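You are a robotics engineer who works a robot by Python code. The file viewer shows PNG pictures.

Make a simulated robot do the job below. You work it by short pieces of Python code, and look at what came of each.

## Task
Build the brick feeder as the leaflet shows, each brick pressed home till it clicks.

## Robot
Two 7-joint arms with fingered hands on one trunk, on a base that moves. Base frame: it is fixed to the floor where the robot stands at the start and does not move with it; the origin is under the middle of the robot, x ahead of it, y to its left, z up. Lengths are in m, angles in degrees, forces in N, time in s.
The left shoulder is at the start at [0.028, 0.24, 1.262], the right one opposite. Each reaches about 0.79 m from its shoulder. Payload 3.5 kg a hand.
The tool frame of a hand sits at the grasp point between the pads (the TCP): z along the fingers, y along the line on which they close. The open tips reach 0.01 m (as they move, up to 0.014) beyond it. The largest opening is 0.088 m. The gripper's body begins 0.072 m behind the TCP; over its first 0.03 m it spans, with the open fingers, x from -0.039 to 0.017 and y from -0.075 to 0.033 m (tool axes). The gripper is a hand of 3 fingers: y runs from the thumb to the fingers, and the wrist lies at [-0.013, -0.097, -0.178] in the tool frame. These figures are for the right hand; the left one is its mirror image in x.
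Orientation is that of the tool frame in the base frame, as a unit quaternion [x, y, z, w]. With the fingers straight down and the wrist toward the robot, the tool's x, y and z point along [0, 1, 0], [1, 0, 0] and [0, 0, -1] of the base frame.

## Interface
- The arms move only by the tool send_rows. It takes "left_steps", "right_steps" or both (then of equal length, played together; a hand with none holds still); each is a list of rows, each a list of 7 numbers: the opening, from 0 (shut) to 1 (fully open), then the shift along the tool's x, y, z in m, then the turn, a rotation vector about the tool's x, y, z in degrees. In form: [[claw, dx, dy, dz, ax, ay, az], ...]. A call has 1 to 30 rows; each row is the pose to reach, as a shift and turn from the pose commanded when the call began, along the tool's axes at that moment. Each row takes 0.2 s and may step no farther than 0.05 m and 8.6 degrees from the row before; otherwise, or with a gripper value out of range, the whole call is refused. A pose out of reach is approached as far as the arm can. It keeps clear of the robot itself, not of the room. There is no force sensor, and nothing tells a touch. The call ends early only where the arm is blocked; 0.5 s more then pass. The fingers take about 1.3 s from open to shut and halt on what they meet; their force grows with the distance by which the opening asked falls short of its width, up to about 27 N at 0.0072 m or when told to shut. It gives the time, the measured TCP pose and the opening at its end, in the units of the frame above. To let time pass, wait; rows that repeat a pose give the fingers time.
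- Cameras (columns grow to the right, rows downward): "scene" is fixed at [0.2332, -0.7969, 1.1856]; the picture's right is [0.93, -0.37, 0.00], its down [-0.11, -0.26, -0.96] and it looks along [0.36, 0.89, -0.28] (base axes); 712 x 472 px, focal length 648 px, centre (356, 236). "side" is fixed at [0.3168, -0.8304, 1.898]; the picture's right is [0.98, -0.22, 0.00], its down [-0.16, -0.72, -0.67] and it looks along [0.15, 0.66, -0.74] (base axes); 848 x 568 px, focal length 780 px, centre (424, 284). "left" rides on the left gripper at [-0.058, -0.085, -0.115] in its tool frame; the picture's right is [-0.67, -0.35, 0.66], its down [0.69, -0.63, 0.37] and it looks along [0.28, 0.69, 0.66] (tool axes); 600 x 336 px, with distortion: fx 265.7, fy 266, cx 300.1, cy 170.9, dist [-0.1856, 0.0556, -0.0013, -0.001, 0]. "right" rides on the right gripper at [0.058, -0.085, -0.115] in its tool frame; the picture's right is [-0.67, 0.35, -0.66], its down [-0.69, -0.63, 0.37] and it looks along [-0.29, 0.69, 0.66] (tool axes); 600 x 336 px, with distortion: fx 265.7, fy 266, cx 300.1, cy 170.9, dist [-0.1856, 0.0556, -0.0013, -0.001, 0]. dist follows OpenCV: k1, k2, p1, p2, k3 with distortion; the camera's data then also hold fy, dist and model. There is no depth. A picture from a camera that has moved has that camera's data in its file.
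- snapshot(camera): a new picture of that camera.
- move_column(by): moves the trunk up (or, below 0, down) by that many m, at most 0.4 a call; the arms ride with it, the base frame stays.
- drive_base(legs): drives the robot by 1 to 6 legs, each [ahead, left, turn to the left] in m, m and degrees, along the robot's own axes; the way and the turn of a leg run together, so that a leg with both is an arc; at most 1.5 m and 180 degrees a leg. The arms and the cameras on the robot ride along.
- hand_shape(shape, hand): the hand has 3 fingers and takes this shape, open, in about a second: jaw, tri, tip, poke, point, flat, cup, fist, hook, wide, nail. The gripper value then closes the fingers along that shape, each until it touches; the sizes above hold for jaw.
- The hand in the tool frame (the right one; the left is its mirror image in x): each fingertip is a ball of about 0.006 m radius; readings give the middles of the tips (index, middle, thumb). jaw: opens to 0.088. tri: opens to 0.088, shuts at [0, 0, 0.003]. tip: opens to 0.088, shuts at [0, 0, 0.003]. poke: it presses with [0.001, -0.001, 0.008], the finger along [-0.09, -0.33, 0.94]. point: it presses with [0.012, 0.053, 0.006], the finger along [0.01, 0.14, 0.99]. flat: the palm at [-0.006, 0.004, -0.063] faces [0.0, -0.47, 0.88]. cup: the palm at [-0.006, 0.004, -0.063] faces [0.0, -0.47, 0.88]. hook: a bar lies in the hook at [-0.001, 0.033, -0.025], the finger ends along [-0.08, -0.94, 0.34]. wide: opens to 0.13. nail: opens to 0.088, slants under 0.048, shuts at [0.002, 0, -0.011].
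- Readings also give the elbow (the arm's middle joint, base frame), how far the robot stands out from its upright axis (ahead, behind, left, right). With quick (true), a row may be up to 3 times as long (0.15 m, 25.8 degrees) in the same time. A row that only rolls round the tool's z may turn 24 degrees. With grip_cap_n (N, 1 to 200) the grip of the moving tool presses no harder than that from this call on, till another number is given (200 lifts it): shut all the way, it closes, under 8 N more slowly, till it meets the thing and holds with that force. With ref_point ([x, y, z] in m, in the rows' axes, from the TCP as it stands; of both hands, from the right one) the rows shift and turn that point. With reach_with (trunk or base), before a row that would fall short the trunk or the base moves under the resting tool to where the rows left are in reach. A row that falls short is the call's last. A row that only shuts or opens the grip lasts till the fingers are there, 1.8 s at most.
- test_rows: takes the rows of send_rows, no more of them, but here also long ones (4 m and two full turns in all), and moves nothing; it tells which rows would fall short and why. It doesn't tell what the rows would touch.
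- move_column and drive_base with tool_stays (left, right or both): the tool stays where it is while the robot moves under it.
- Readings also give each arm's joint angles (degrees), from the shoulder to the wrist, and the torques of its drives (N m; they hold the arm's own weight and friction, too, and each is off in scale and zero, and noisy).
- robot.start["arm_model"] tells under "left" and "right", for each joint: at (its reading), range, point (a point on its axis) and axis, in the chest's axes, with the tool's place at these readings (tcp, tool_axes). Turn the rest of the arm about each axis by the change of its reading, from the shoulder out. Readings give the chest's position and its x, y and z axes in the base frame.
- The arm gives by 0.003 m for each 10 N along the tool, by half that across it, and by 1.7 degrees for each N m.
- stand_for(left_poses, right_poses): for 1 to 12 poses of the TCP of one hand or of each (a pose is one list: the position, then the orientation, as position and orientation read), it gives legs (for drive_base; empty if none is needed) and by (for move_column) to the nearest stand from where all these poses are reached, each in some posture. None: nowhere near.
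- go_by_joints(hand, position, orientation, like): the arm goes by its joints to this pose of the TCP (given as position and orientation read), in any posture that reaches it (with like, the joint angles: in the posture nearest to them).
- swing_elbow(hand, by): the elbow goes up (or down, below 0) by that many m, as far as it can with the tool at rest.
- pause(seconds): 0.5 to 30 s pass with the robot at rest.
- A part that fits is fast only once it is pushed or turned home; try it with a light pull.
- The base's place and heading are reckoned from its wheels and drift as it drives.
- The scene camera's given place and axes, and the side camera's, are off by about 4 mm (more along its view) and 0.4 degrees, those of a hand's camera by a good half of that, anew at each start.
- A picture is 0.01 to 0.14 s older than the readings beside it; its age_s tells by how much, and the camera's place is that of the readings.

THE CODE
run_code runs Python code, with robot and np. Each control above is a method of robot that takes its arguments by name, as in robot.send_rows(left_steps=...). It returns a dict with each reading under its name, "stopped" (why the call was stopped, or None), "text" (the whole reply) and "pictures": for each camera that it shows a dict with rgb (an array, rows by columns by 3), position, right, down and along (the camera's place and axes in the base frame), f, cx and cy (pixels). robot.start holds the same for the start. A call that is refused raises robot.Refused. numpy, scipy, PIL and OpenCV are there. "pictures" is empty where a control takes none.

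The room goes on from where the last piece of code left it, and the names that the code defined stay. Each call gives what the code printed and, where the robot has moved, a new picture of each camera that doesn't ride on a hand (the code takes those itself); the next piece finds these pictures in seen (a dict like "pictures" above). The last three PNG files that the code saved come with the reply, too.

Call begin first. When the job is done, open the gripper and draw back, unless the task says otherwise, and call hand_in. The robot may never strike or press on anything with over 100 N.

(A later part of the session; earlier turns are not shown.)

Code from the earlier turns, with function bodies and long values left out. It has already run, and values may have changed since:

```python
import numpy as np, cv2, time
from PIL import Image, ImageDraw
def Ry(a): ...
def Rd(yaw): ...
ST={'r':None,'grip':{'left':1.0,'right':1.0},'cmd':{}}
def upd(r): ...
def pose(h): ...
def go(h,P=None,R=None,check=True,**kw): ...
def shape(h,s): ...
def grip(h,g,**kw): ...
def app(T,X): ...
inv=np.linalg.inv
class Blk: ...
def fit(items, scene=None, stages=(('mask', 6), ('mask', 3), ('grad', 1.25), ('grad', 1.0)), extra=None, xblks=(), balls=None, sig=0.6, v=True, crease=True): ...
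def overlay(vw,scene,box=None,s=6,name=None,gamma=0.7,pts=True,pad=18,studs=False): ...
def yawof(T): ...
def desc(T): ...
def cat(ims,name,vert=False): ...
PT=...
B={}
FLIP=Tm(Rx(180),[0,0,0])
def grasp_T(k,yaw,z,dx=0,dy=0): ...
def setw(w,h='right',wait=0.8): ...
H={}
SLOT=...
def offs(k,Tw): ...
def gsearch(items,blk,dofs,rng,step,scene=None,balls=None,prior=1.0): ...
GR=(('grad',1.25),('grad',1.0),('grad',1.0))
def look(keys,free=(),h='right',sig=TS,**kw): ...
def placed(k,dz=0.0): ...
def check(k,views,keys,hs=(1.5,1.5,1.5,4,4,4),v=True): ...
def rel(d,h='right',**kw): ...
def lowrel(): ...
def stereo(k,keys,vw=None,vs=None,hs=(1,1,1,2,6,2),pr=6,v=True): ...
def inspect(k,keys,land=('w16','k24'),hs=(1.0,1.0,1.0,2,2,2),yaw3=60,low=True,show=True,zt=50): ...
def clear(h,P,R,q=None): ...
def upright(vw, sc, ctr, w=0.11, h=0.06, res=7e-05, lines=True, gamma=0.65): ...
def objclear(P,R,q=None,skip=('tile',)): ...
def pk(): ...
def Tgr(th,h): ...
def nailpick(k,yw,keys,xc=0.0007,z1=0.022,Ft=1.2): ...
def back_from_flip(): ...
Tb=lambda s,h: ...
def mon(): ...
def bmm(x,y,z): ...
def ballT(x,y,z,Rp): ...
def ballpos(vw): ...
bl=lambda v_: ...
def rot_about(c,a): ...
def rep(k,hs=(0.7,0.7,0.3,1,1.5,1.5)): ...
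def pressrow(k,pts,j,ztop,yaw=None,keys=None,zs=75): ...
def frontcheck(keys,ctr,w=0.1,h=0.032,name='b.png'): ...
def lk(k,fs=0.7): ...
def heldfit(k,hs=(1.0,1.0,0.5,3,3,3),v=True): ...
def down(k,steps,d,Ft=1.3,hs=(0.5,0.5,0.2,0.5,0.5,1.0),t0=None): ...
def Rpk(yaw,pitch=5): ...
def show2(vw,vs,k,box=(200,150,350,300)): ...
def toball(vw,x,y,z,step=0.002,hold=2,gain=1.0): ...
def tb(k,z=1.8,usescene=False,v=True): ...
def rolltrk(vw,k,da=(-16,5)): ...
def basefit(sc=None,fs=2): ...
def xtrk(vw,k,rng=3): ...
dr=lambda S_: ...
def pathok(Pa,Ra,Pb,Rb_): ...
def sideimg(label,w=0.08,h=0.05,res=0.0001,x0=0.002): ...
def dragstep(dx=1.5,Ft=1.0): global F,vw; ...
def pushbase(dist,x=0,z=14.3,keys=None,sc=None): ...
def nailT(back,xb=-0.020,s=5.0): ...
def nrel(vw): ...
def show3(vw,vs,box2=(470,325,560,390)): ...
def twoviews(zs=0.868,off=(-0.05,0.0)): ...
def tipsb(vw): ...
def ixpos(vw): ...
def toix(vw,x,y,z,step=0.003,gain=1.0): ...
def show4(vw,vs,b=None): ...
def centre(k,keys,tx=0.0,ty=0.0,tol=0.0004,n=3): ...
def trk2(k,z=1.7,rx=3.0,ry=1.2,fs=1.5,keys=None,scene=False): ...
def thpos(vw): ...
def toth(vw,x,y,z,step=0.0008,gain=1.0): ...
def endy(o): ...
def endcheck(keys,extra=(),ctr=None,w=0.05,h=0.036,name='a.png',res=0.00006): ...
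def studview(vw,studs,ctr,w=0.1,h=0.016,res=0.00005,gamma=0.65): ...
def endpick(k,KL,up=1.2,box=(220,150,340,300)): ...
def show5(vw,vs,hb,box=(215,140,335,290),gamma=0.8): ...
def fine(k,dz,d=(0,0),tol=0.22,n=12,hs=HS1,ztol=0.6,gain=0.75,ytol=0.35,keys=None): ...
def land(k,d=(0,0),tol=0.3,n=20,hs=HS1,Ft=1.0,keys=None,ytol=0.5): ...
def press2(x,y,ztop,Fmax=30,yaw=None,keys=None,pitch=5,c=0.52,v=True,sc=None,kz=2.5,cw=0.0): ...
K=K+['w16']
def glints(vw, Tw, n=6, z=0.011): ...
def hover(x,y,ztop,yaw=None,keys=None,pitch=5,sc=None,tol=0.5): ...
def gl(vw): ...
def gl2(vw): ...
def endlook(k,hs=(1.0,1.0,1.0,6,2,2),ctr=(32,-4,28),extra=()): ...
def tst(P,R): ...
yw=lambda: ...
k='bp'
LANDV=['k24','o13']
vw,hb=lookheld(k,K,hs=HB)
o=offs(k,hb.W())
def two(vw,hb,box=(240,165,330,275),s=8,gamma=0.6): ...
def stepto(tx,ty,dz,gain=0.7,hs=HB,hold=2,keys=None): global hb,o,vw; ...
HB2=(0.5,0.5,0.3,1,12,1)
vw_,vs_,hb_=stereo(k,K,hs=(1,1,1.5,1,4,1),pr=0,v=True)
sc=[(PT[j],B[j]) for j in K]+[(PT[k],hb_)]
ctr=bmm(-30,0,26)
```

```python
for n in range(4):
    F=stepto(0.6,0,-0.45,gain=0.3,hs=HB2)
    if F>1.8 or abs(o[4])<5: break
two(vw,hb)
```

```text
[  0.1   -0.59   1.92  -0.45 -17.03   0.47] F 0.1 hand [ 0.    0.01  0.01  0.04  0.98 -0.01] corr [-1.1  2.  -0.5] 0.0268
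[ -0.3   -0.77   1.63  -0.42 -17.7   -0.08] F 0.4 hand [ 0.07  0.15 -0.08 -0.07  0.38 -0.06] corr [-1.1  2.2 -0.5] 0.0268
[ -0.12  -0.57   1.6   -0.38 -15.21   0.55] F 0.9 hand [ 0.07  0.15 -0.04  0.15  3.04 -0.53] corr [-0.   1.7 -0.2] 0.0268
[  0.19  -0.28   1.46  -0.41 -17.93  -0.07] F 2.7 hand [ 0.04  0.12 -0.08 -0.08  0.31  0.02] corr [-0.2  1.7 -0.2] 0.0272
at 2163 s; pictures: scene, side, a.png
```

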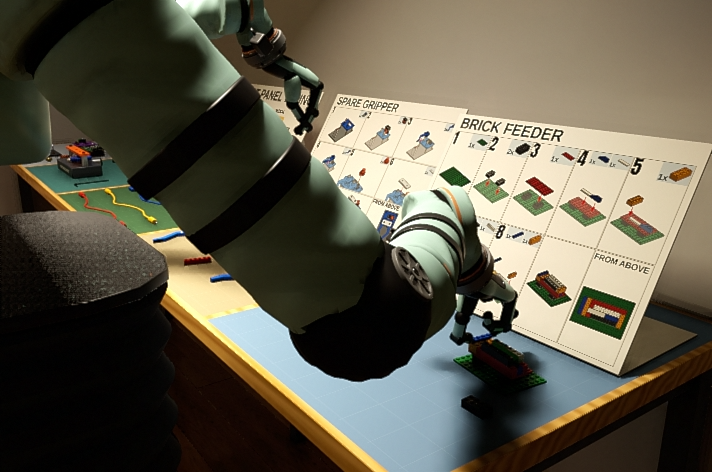

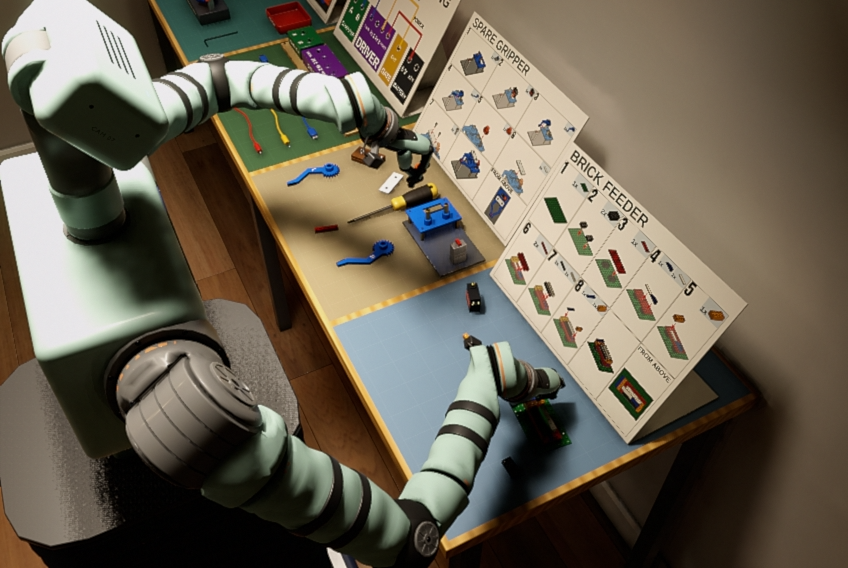

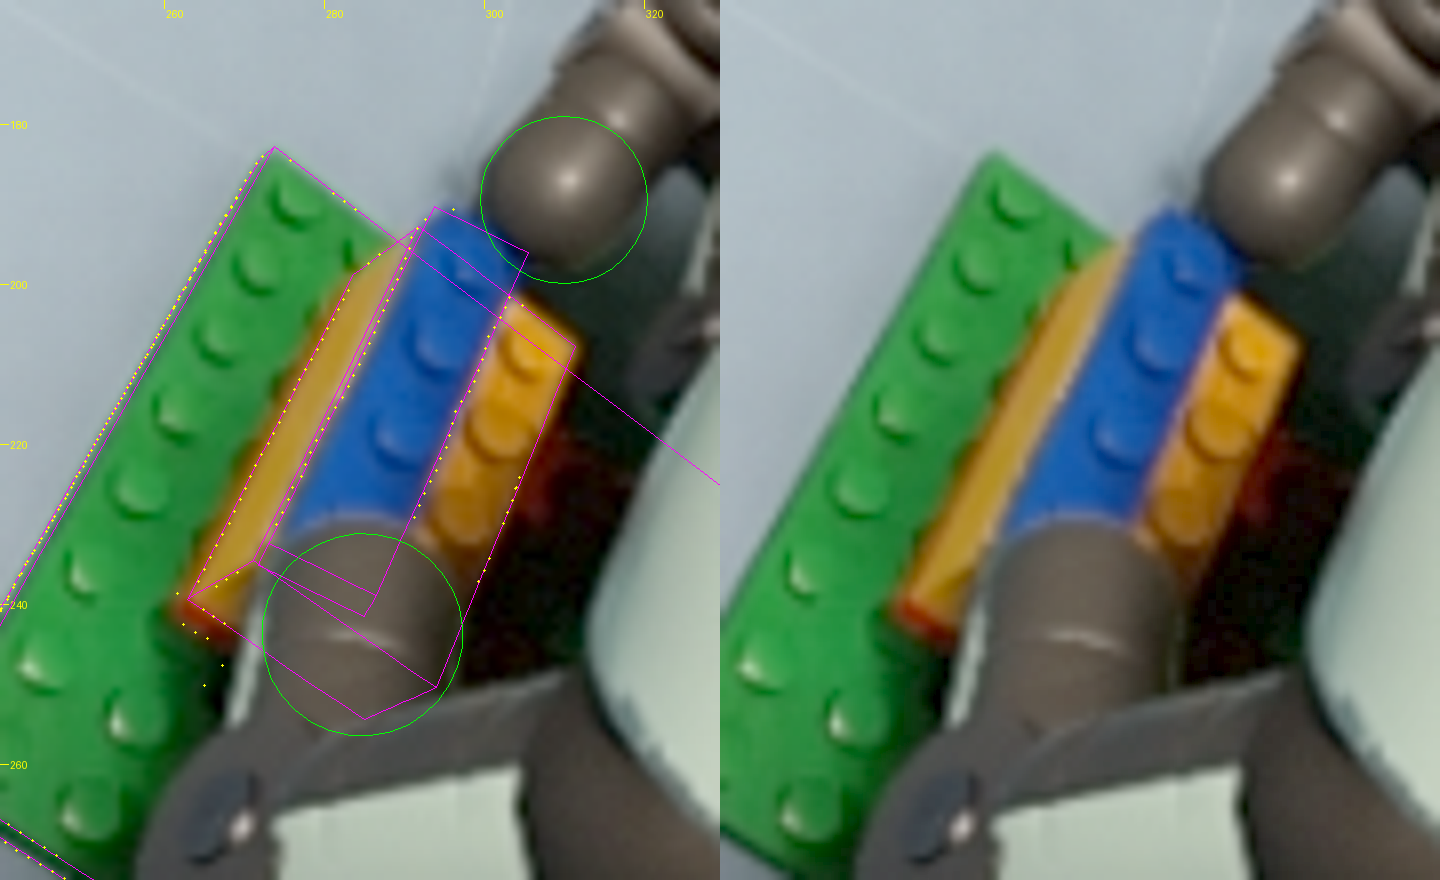

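```python
for r0 in (8,14,20):
    T0=H[k].copy(); T0[:3,:3]=Ry(-(r0-26))@T0[:3,:3]
    tl=Blk(vw.tool.W(),(0,0,0,0,0,0)) if False else vw.tool
    x0=vw.tool.x.copy(); sg=vw.tool.sig.copy(); vw.tool.sig[:]=0
    h2=Blk(T0,(0.7,0.7,0.5,1,4,1),parent=vw.tool); it=[(vw,PT[k],h2)]
    s_=gsearch(it,h2,[0,1,5],[1,1,2],[.2,.2,.5]); fit(it,stages=GR,v=True); vw.tool.sig[:]=sg; print(r0,s_,desc(h2.T()@FLIP),np.round(offs(k,h2.W()),2))
rel([0,0,0.6],hold=1); setw(0.040)
rel([0,0,4],step=0.002,hold=1); rel([0,0,20],step=0.006,hold=1)
placed(k,1.3)
b=inspect(k,K,land=('k24','o13'),low=False,yaw3=75,zt=58,hs=(1,1,1,2,6,2))
```

```text
ri921/bp n=75 mad=0.20 mean=-0.08
8 0.9942386910408808 xyz mm [ 1.19 -0.7  -2.63] rpy [ 19.36   0.96 -91.71] [ -0.05  -0.17   1.45  -0.21 -11.02   0.1 ]
ri921/bp n=74 mad=0.20 mean=-0.05
14 1.0609020768868755 xyz mm [ 1.15 -0.68 -2.69] rpy [ 21.39   0.99 -91.62] [  0.    -0.15   1.5   -0.26 -13.05   0.02]
ri921/bp n=49 mad=0.16 mean=-0.01
20 1.2207771408201353 xyz mm [ 1.08 -0.64 -2.65] rpy [ 21.27   1.02 -91.66] [  0.07  -0.12   1.46  -0.28 -12.92   0.08]
grip right 0.0394 [[0.0011, 0.0256, -0.011], [-0.008, -0.0028, -0.0405], [0.0012, -0.027, -0.0107]] None
0.0399 [[0.0011, 0.0253, -0.0111], [-0.008, -0.0028, -0.0405], [0.0007, -0.0273, -0.0127]]
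bp offs [-0.33 -1.02  1.62  0.26 -0.53  0.55] sd [0.11 0.19 0.24 0.81 1.72 0.43]
base xyz mm [ 662.47 -193.9   799.32] rpy [  0.     0.   -81.22]
at 2172 s; pictures: scene, side, a.png
```

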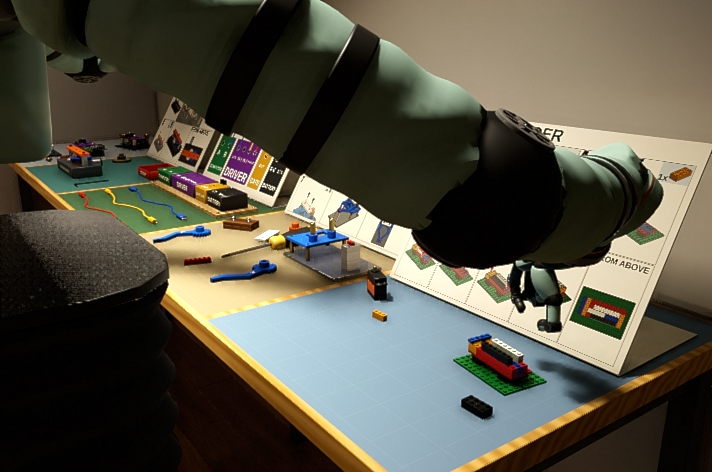

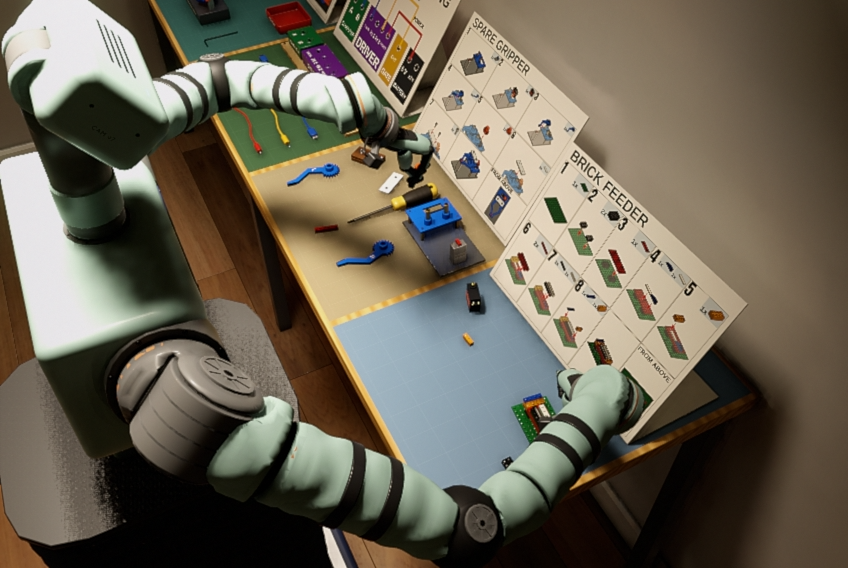

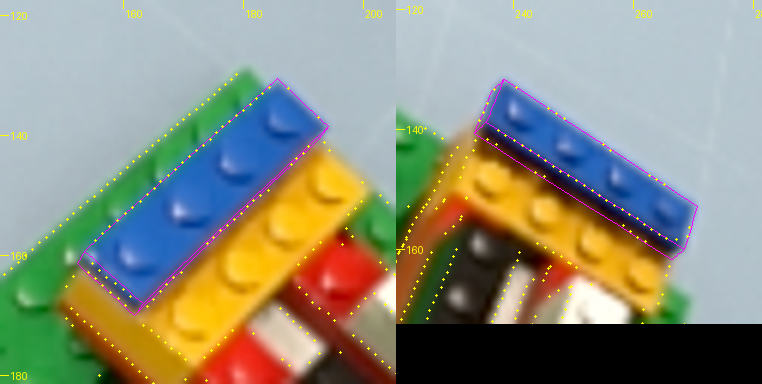

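```python
B[k]=Blk(inv(B['base'].W())@b.W(),parent=B['base']); sc=[(PT[k],B[k])]
yb=yawof(B['base'].W())+90
go('right',bmm(-36,0,66),Rd(yb),hold=1,v=False); shape('right','tip'); setw(0.042)
def mid():
    t=np.array(ST['r']['right_fingertips']); return np.array([0.0,0.0,0.0027])
def midpos(vw): return app(inv(B['base'].W())@vw.tool.W(),mid())*1000
def tomid(vw,x,y,z,gain=1.0,step=0.003,hold=2): rel(B['base'].W()[:3,:3]@((np.array([x,y,z])-midpos(vw))*gain),step=step,hold=hold)
go('right',bmm(-36,0,48),Rd(yb),step=0.008,hold=2,v=False)
vw=look(K+LANDV,free=['base'],fs=1,v=False,scene=sc); print(np.round(midpos(vw),1)); tomid(vw,-36,0,36)
vw=look(K+LANDV,v=False,scene=sc); print(np.round(midpos(vw),1)); tomid(vw,-36,0,28)
vw=look(K+LANDV,v=False,scene=sc); print(np.round(midpos(vw),1))
for n in range(4):
    if np.abs(midpos(vw)-[-36,0,26.7]).max()<0.55: break
    tomid(vw,-36,0,26.7,gain=0.7); vw=look(K+LANDV,v=False,scene=sc); print(np.round(midpos(vw),1))
two(vw,B[k],box=(230,160,340,290),s=6)
```

```text
grip right 0.0397 [[-0.0001, 0.0265, 0.0047], [-0.008, -0.0028, -0.0405], [-0.0002, -0.0271, 0.0023]] None
0.0421 [[0.0005, 0.0268, 0.0043], [-0.008, -0.0028, -0.0405], [-0.0012, -0.0279, 0.0018]]
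[-35.7   0.9  44.8]
[-35.6   0.3  35.4]
[-36.   -0.9  28.8]
[-36.8  -0.5  27.3]
[-36.3  -0.1  26.4]
at 2183 s; pictures: scene, side, a.png
```

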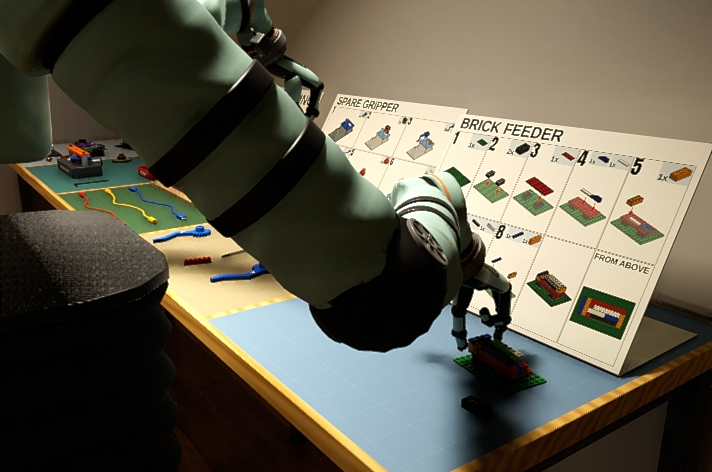

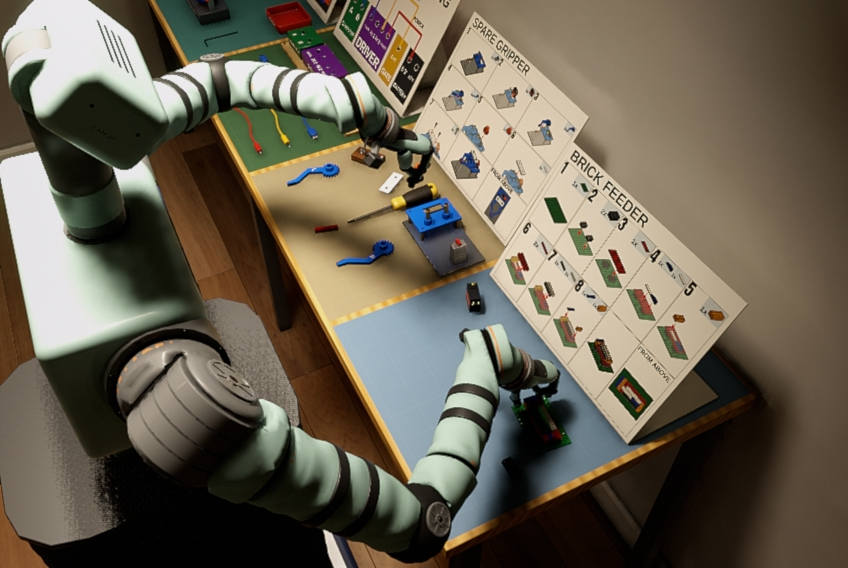

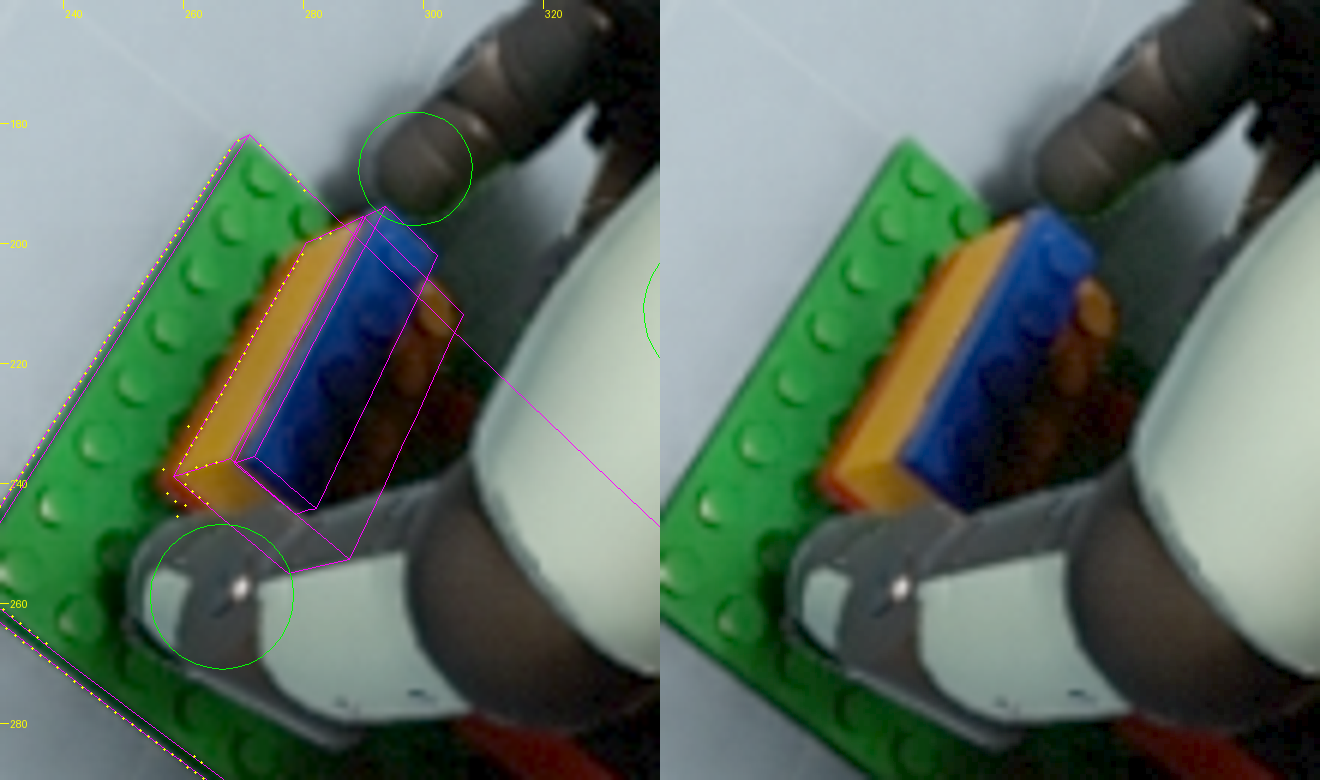

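```python
grip('right',0.0,grip_cap_n=3); r=upd(robot.pause(seconds=1.5)); print(r['right_grip_width'],r['right_fingertips'][::2])
v1=look(K+LANDV,free=['base'],fs=1,v=False,scene=sc); print(np.round(midpos(v1),1))
placed(k,1.4); two(v1,B[k],box=(230,160,340,290),s=6); Image.open('a.png').save('b.png')
setw(0.040); rel([0,0,5],step=0.002,hold=1); rel([0,0,20],step=0.006,hold=1)
b=inspect(k,K,land=('k24','o13'),low=False,yaw3=75,zt=58,hs=(1,1,1,2,6,2))
```

```text
grip right 0.0283 [[-0.0001, 0.0178, 0.0034], [-0.0071, -0.0023, -0.0436], [-0.0007, -0.0216, 0.0028]] None
0.0284 [[-0.0001, 0.0178, 0.0034], [-0.0007, -0.0216, 0.0028]]
[-36.3   1.2  26.5]
grip right 0.0393 [[-0.0003, 0.0258, 0.0042], [-0.008, -0.0031, -0.0402], [-0.0003, -0.027, 0.0015]] None
0.0397 [[-0.0003, 0.0258, 0.0042], [-0.008, -0.0031, -0.0402], [-0.0003, -0.027, 0.0015]]
bp offs [-0.06  0.65  1.67 -0.15  0.38  0.16] sd [0.11 0.2  0.26 0.85 1.75 0.44]
base xyz mm [ 661.52 -194.19  799.32] rpy [  0.     0.   -80.19]
at 2194 s; pictures: scene, side, b.png, a.png
```

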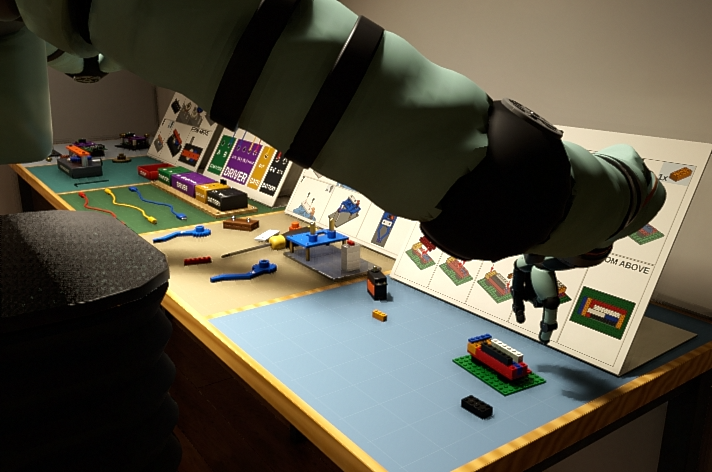

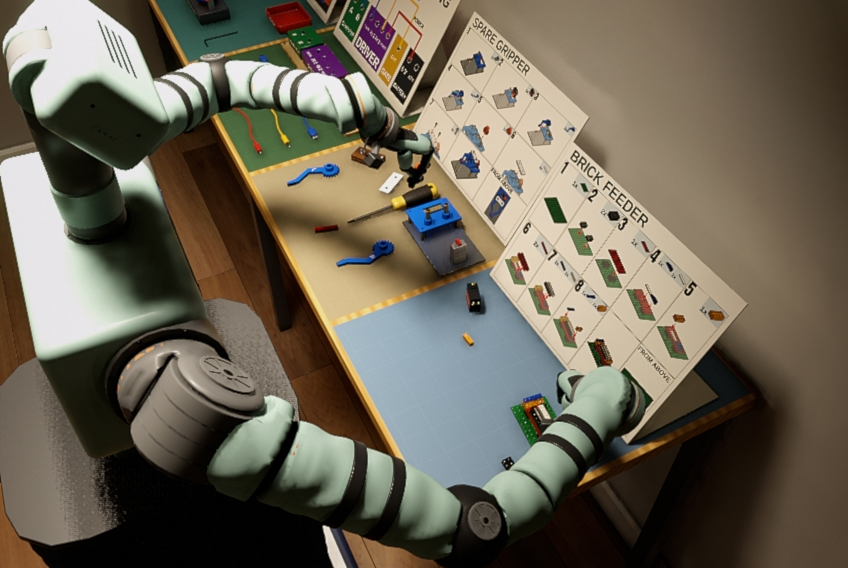

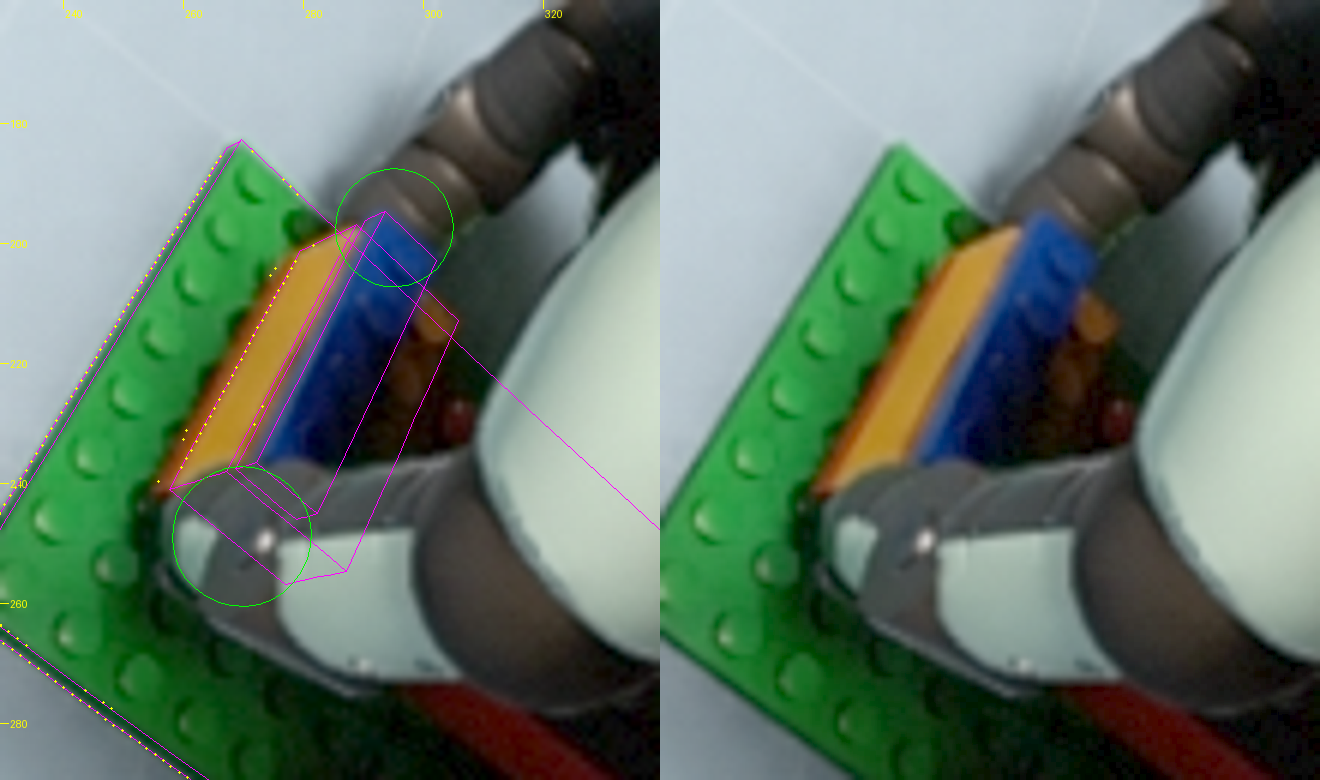

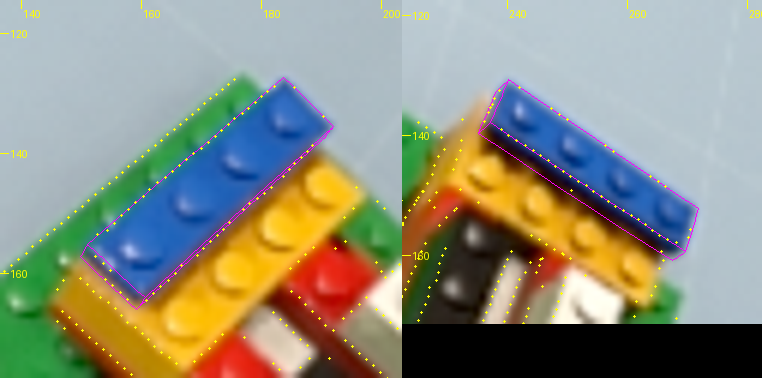

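```python
yb=yawof(B['base'].W())+90
go('right',bmm(-36,0,75),Rd(yb),hold=1,v=False); shape('right','poke')
placed(k,1.4); sc=[(PT[k],B[k])]
print(clear('right',ballT(-36,2.8,38,Rpk(yb,5))[:3,3],Rpk(yb,5)))
vw=press2(-36,2.6,30.5+1.4,Fmax=26,yaw=yb,sc=sc)
placed(k,0.0)
cat([overlay(press2.loaded,[(PT[k],B[k])],s=6,pad=18),overlay(vw,[(PT[k],B[k])],s=6,pad=18)],'a.png')
```

```text
[ 0.0253  0.0747 -0.014 ]
press [-36.3   2.9  40.8] [2.8, (9.0, -0.7, 0.3, -0.3), (13.7, -0.9, -0.8, -0.2), (18.5, -1.3, -0.4, -1.0), (15.6, -2.8, -0.3, -5.3)] [ 4.6  0.2 13.3] [0.004, -0.0107, -0.0028]
  base xyz mm [ 657.53 -195.95  799.32] rpy [  0.     0.   -77.26] [-3.6 -1.9]
at 2216 s; pictures: scene, side, a.png
```

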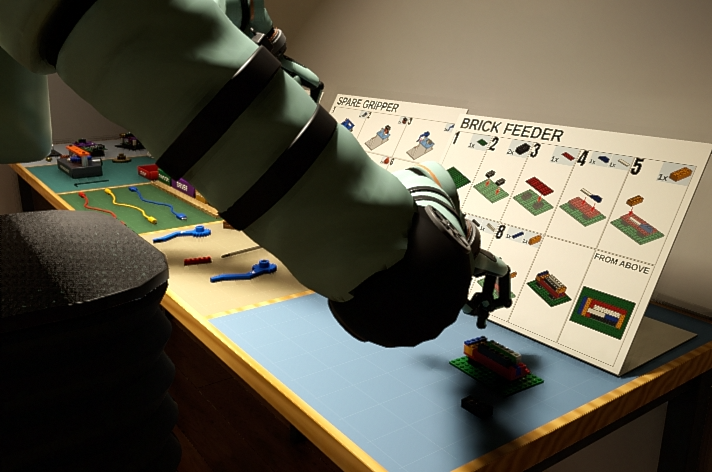

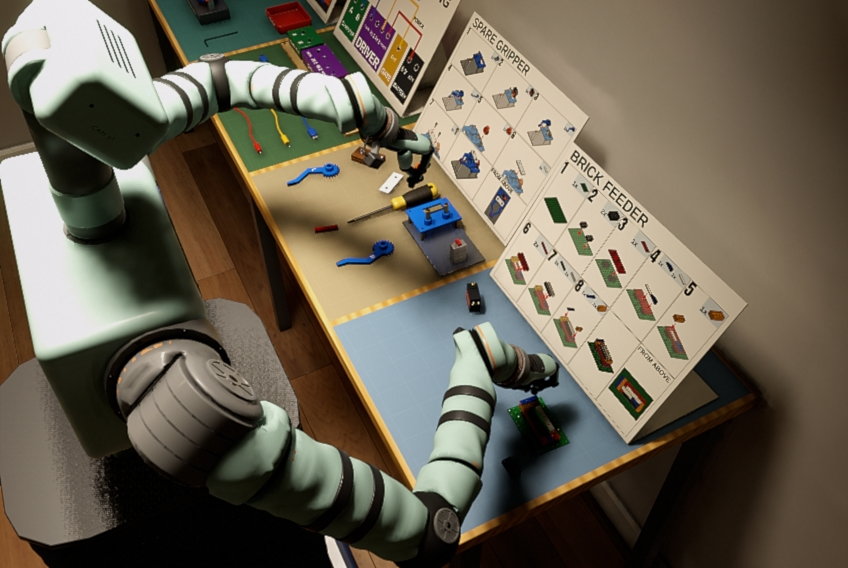

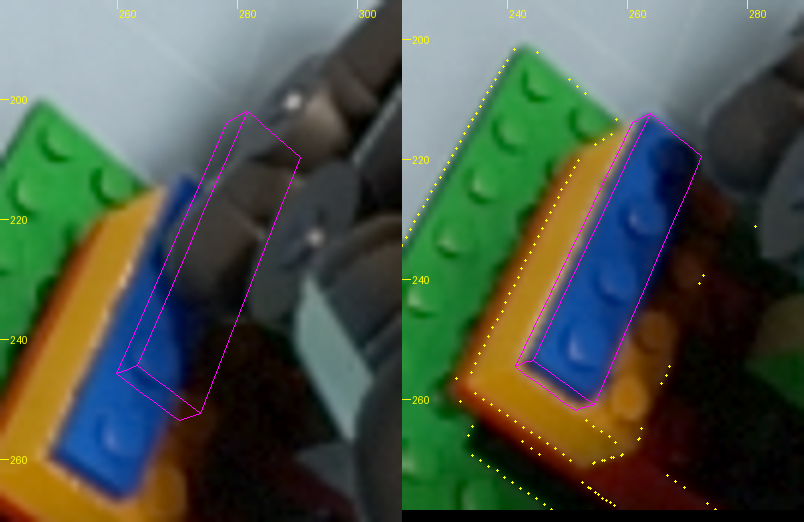

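```python
rel([0,0,25],step=0.01,hold=1); shape('right','tip'); setw(0.05)
print(ST['r']['right_joint angles'])
b=inspect(k,K,land=('k24','o13'),low=False,yaw3=75,zt=58,hs=(1,1,1,2,4,2),show=False)
P_,R_=lowrel(); print(objclear(P_,R_), clear('right',P_,R_))
vf=frontcheck(K+[k],bmm(-25,-16,24),w=0.05,h=0.025,name='a.png')
b=check(k,[vf]+inspect.views,K,hs=(1.0,1.0,1.0,3,3,2),v=False); print(ST['r']['right_joint angles'])
```

```text
grip right 0.0488 [[0.0001, 0.0303, 0.003], [-0.0076, -0.003, -0.0405], [0.0008, -0.0305, 0.0029]] None
0.0495 [[-0.0002, 0.0315, 0.0031], [-0.0083, -0.0028, -0.0393], [0.0008, -0.0305, 0.0029]]
[37.8, 30.9, -47.0, 92.9, 34.9, -85.2, 87.1]
bp offs [-0.05  0.05  0.41 -0.52 -2.11 -0.35] sd [0.1  0.22 0.25 0.8  1.7  0.44]
base xyz mm [ 657.3  -195.05  799.32] rpy [  0.     0.   -77.27]
(0.024, 'k24') [0.0182 0.1032 0.0234]
bp offs [-0.07  0.07  0.38 -0.32 -1.78 -0.38] sd [0.09 0.19 0.18 0.63 1.34 0.39]
[0.1, 15.2, -8.0, 104.2, -4.5, -30.2, 22.7]
at 2232 s; pictures: scene, side, a.png
```

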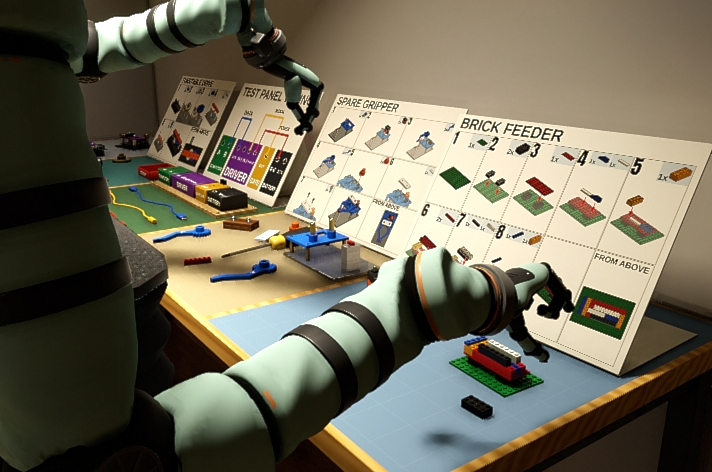

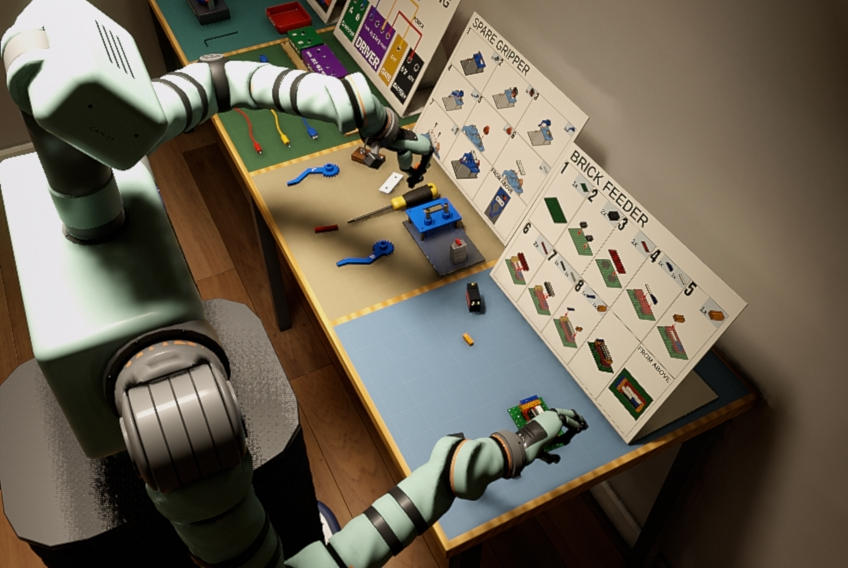

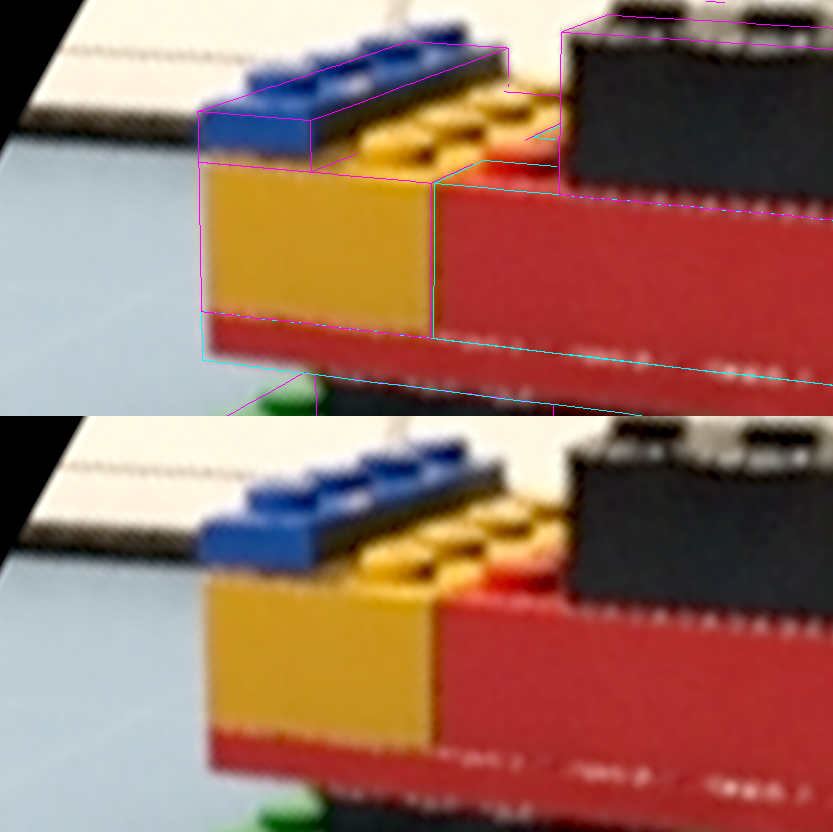

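```python
print(clear('right',*pose('right'),ST['r']['right_joint angles']),ST['r']['right_elbow'])
yb=yawof(B['base'].W())+90
go('right',bmm(20,-10,110),Rd(45),hold=1,v=False); print(ST['r']['right_joint angles'],ST['r']['right_elbow'])
go('right',bmm(-36,-5,75),Rd(yb),hold=1,v=False); shape('right','poke'); print(ST['r']['right_joint angles'],ST['r']['right_elbow'])
placed(k,0.4); sc=[(PT[k],B[k])]
vw=press2(-36,-6.0,30.5+0.6,Fmax=24,yaw=yb,sc=sc,pitch=8)
placed(k,0.0)
cat([overlay(press2.loaded,[(PT[k],B[k])],s=6,pad=18),overlay(vw,[(PT[k],B[k])],s=6,pad=18)],'a.png')
```

```text
[0.081  0.132  0.0544] [0.2279, -0.4609, 0.9549]
[27.5, 32.2, -20.7, 97.2, 63.0, -82.5, 24.8] [0.3812, -0.4861, 1.0279]
[26.8, 14.6, -24.1, 93.2, 30.2, -91.9, 62.5] [0.3569, -0.4009, 0.9932]
press [-35.8  -6.3  39.5] [3.4, (9.0, -0.2, 1.3, 0.9), (13.9, -0.7, 0.8, 0.6), (21.5, -0.9, 0.8, 0.7), (22.5, -0.6, 0.6, 0.2)] [ 5.   0.8 20.2] [0.0015, 0.0007, 0.0034]
  base xyz mm [ 655.85 -194.96  799.32] rpy [  0.     0.   -77.88] [-1. -0.]
at 2252 s; pictures: scene, side, a.png
```

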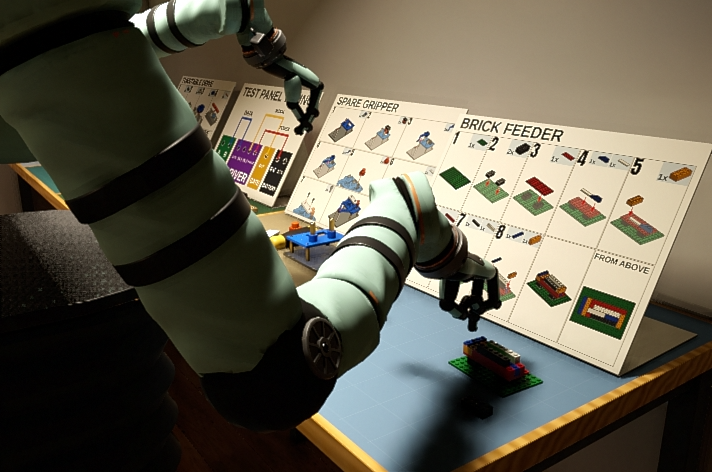

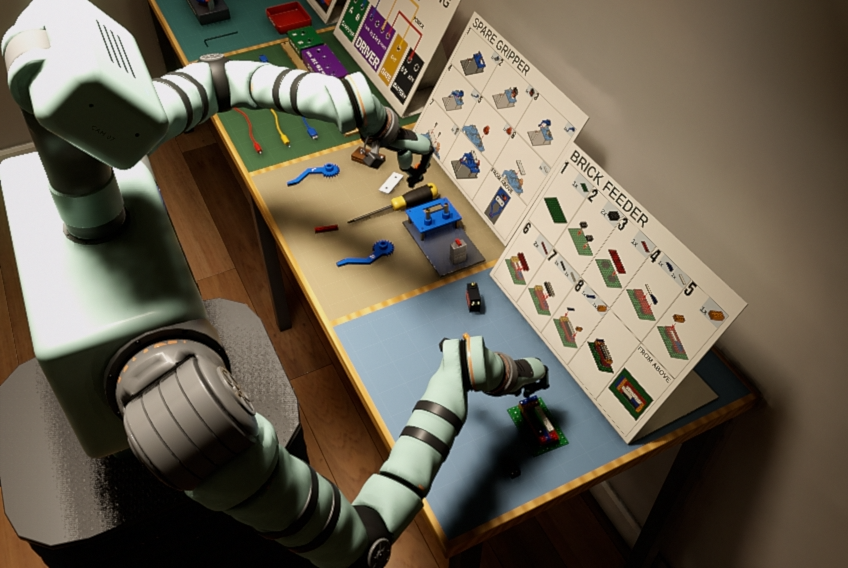

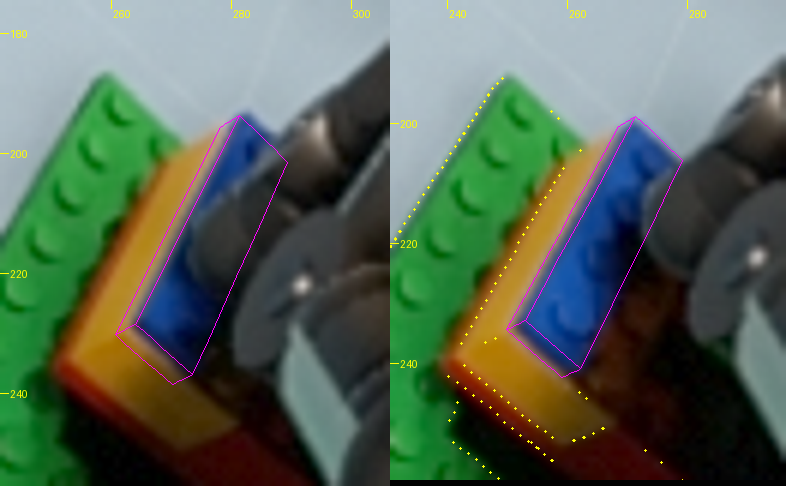

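```python
sc=[(PT[k],B[k])]
yb=yawof(B['base'].W())+90
vw=press2(-36,-6.5,30.5+0.2,Fmax=29,yaw=yb,sc=sc,pitch=8)
yb=yawof(B['base'].W())+90
vw=press2(-36,1.7,30.5+0.2,Fmax=27,yaw=yb,sc=sc,pitch=8)
rel([0,0,25],step=0.01,hold=1); shape('right','tip'); setw(0.05)
b=inspect(k,K,land=('k24','o13'),low=False,yaw3=75,zt=58,hs=(1,1,1,2,4,2),show=False)
P_,R_=lowrel(); print(objclear(P_,R_), clear('right',P_,R_),ST['r']['right_joint angles'])
vf=frontcheck(K+[k],bmm(-25,-16,24),w=0.05,h=0.025,name='a.png')
b=check(k,[vf]+inspect.views,K,hs=(1.0,1.0,1.0,3,3,2),v=False); print(ST['r']['right_joint angles'])
```

```text
press [-36.3  -6.3  39.1] [1.8, (8.1, -1.2, 0.3, 0.9), (14.2, -3.2, 2.0, -0.3), (18.4, -4.4, 2.2, 0.4), (25.3, -5.9, 1.5, -0.4), (27.2, -5.6, 1.4, -0.4), (30.4, -5.7, 1.4, -0.5)] [-1.4  4.  29.1] [0.0014, 0.0031, 0.0029]
  base xyz mm [ 657.96 -194.24  799.32] rpy [  0.    0.  -77.3] [2.3 0.9]
press [-35.6   1.2  38.5] [2.1, (8.7, -0.1, 1.7, -1.0), (14.1, -1.0, 0.7, -0.7), (20.2, -1.0, 0.8, -1.0), (23.9, -2.2, 0.3, -1.5), (28.3, -1.8, 0.2, -1.6)] [ 4.3 -0.8 27. ] [0.0018, 0.0003, 0.0033]
  base xyz mm [ 659.08 -194.05  799.32] rpy [  0.     0.   -77.05] [1.1 0.5]
grip right 0.0489 [[0.0, 0.0288, 0.004], [-0.0077, -0.0033, -0.0399], [-0.0006, -0.0311, 0.0031]] None
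0.0509 [[-0.0006, 0.03, 0.0045], [-0.0071, -0.0027, -0.0397], [0.0002, -0.0323, 0.0025]]
bp offs [-0.03  0.18 -0.05 -0.06  0.4  -0.1 ] sd [0.1  0.2  0.24 0.82 1.71 0.43]
base xyz mm [ 658.26 -194.7   799.32] rpy [  0.     0.   -77.35]
(0.024, 'k24') [0.0182 0.1025 0.0234] [41.6, 33.0, -26.9, 63.4, 100.5, -82.9, -37.7]
bp offs [-0.    0.11  0.07 -0.46  0.33 -0.01] sd [0.09 0.16 0.16 0.57 1.32 0.38]
[-0.4, 4.8, 0.5, 103.5, 9.9, -28.5, -2.8]
at 2306 s; pictures: scene, side, a.png
```

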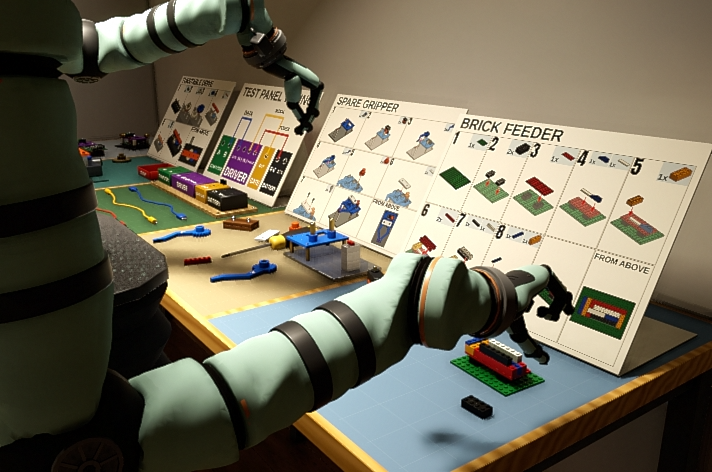

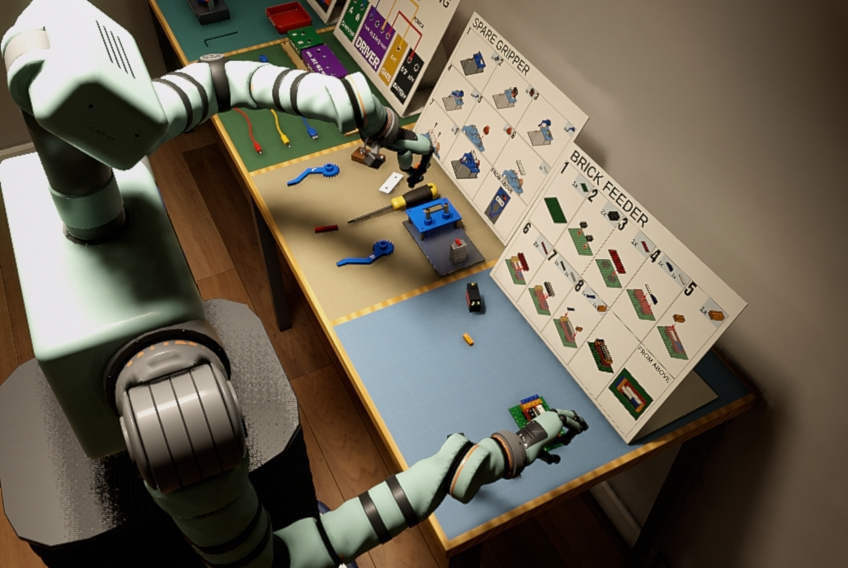

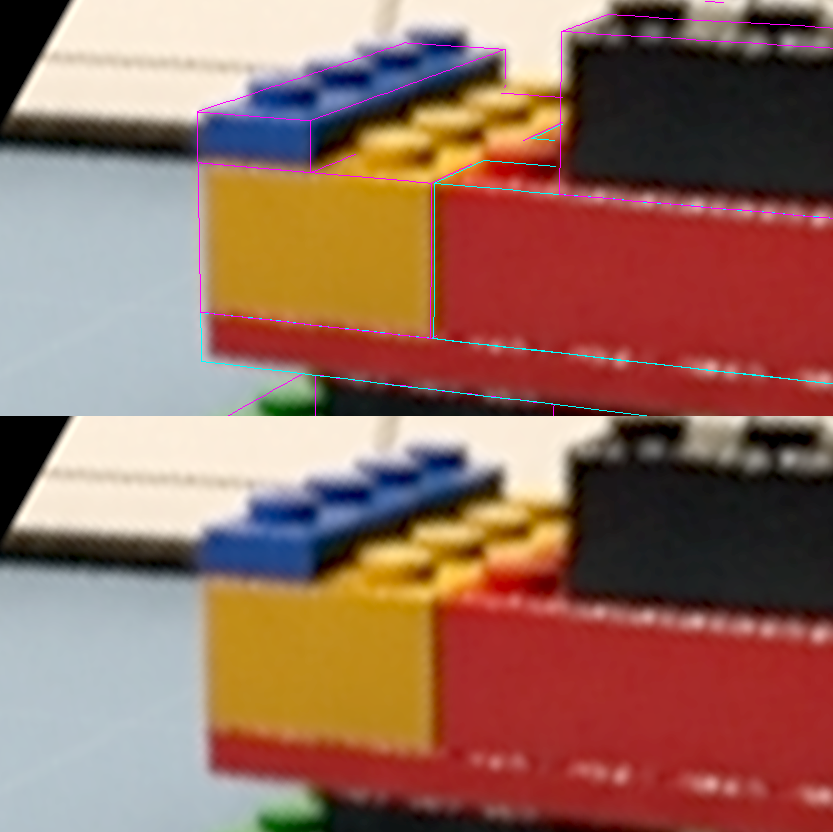

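```python
if 'bp' not in K: K.append('bp')
placed('bp',0.0); LAND=['k24']; LANDV=['k24']
k='o13'; print(PT[k].nx,PT[k].ny,PT[k].h,desc(SLOT[k]))
go('right',bmm(20,-10,110),Rd(45),hold=1,v=False); print(ST['r']['right_joint angles'],ST['r']['right_elbow'])
yw=lambda: yawof(B['o13'].W())+180
Tg=grasp_T(k,yw(),0.085); print(yw(),clear('right',Tg[:3,3],Tg[:3,:3]),tst(Tg[:3,3],Tg[:3,:3]))
go('right',Tg[:3,3],Tg[:3,:3],hold=2,v=False); print(ST['r']['right_joint angles'],ST['r']['right_elbow'])
setw(0.033)
vw=look([k],free=[k],fs=3)
cat([overlay(vw,[(PT[k],B[k])],s=8,pad=25),Image.fromarray(vw.p['rgb'])],'a.png')
```

```text
3 1 0.0096 xyz mm [36.  -4.  25.6] rpy [ 0.  0. 90.]
[24.2, 18.2, -6.5, 96.7, 58.5, -93.6, 16.0] [0.354, -0.4282, 0.9923]
110.07744492795543 [0.0703 0.1319 0.1341] every row is in reach
[52.5, 6.8, -32.0, 54.9, 90.6, -88.2, -36.9] [0.4337, -0.3034, 1.0758]
grip right 0.0307 [[-0.0003, 0.0218, 0.0044], [-0.0071, -0.0024, -0.0397], [-0.0007, -0.0242, 0.0031]] None
0.0325 [[0.0007, 0.0231, 0.0032], [-0.0072, -0.0036, -0.04], [-0.0007, -0.0242, 0.0031]]
ri959/o13 n=57 mad=0.09 mean=+0.04
tool xyz mm [584.1   -2.78 883.45] rpy [-179.75    0.05 -160.08] corr [ 0.   -0.08  0.05 -0.01  0.02 -0.  ]
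o13 world xyz mm [584.12  -1.61 799.32] rpy [  0.     0.   -69.91] | in tool xyz mm [-0.34  1.46 84.13] rpy [ -0.05  -0.25 -90.17]
at 2313 s; pictures: scene, side, a.png
```

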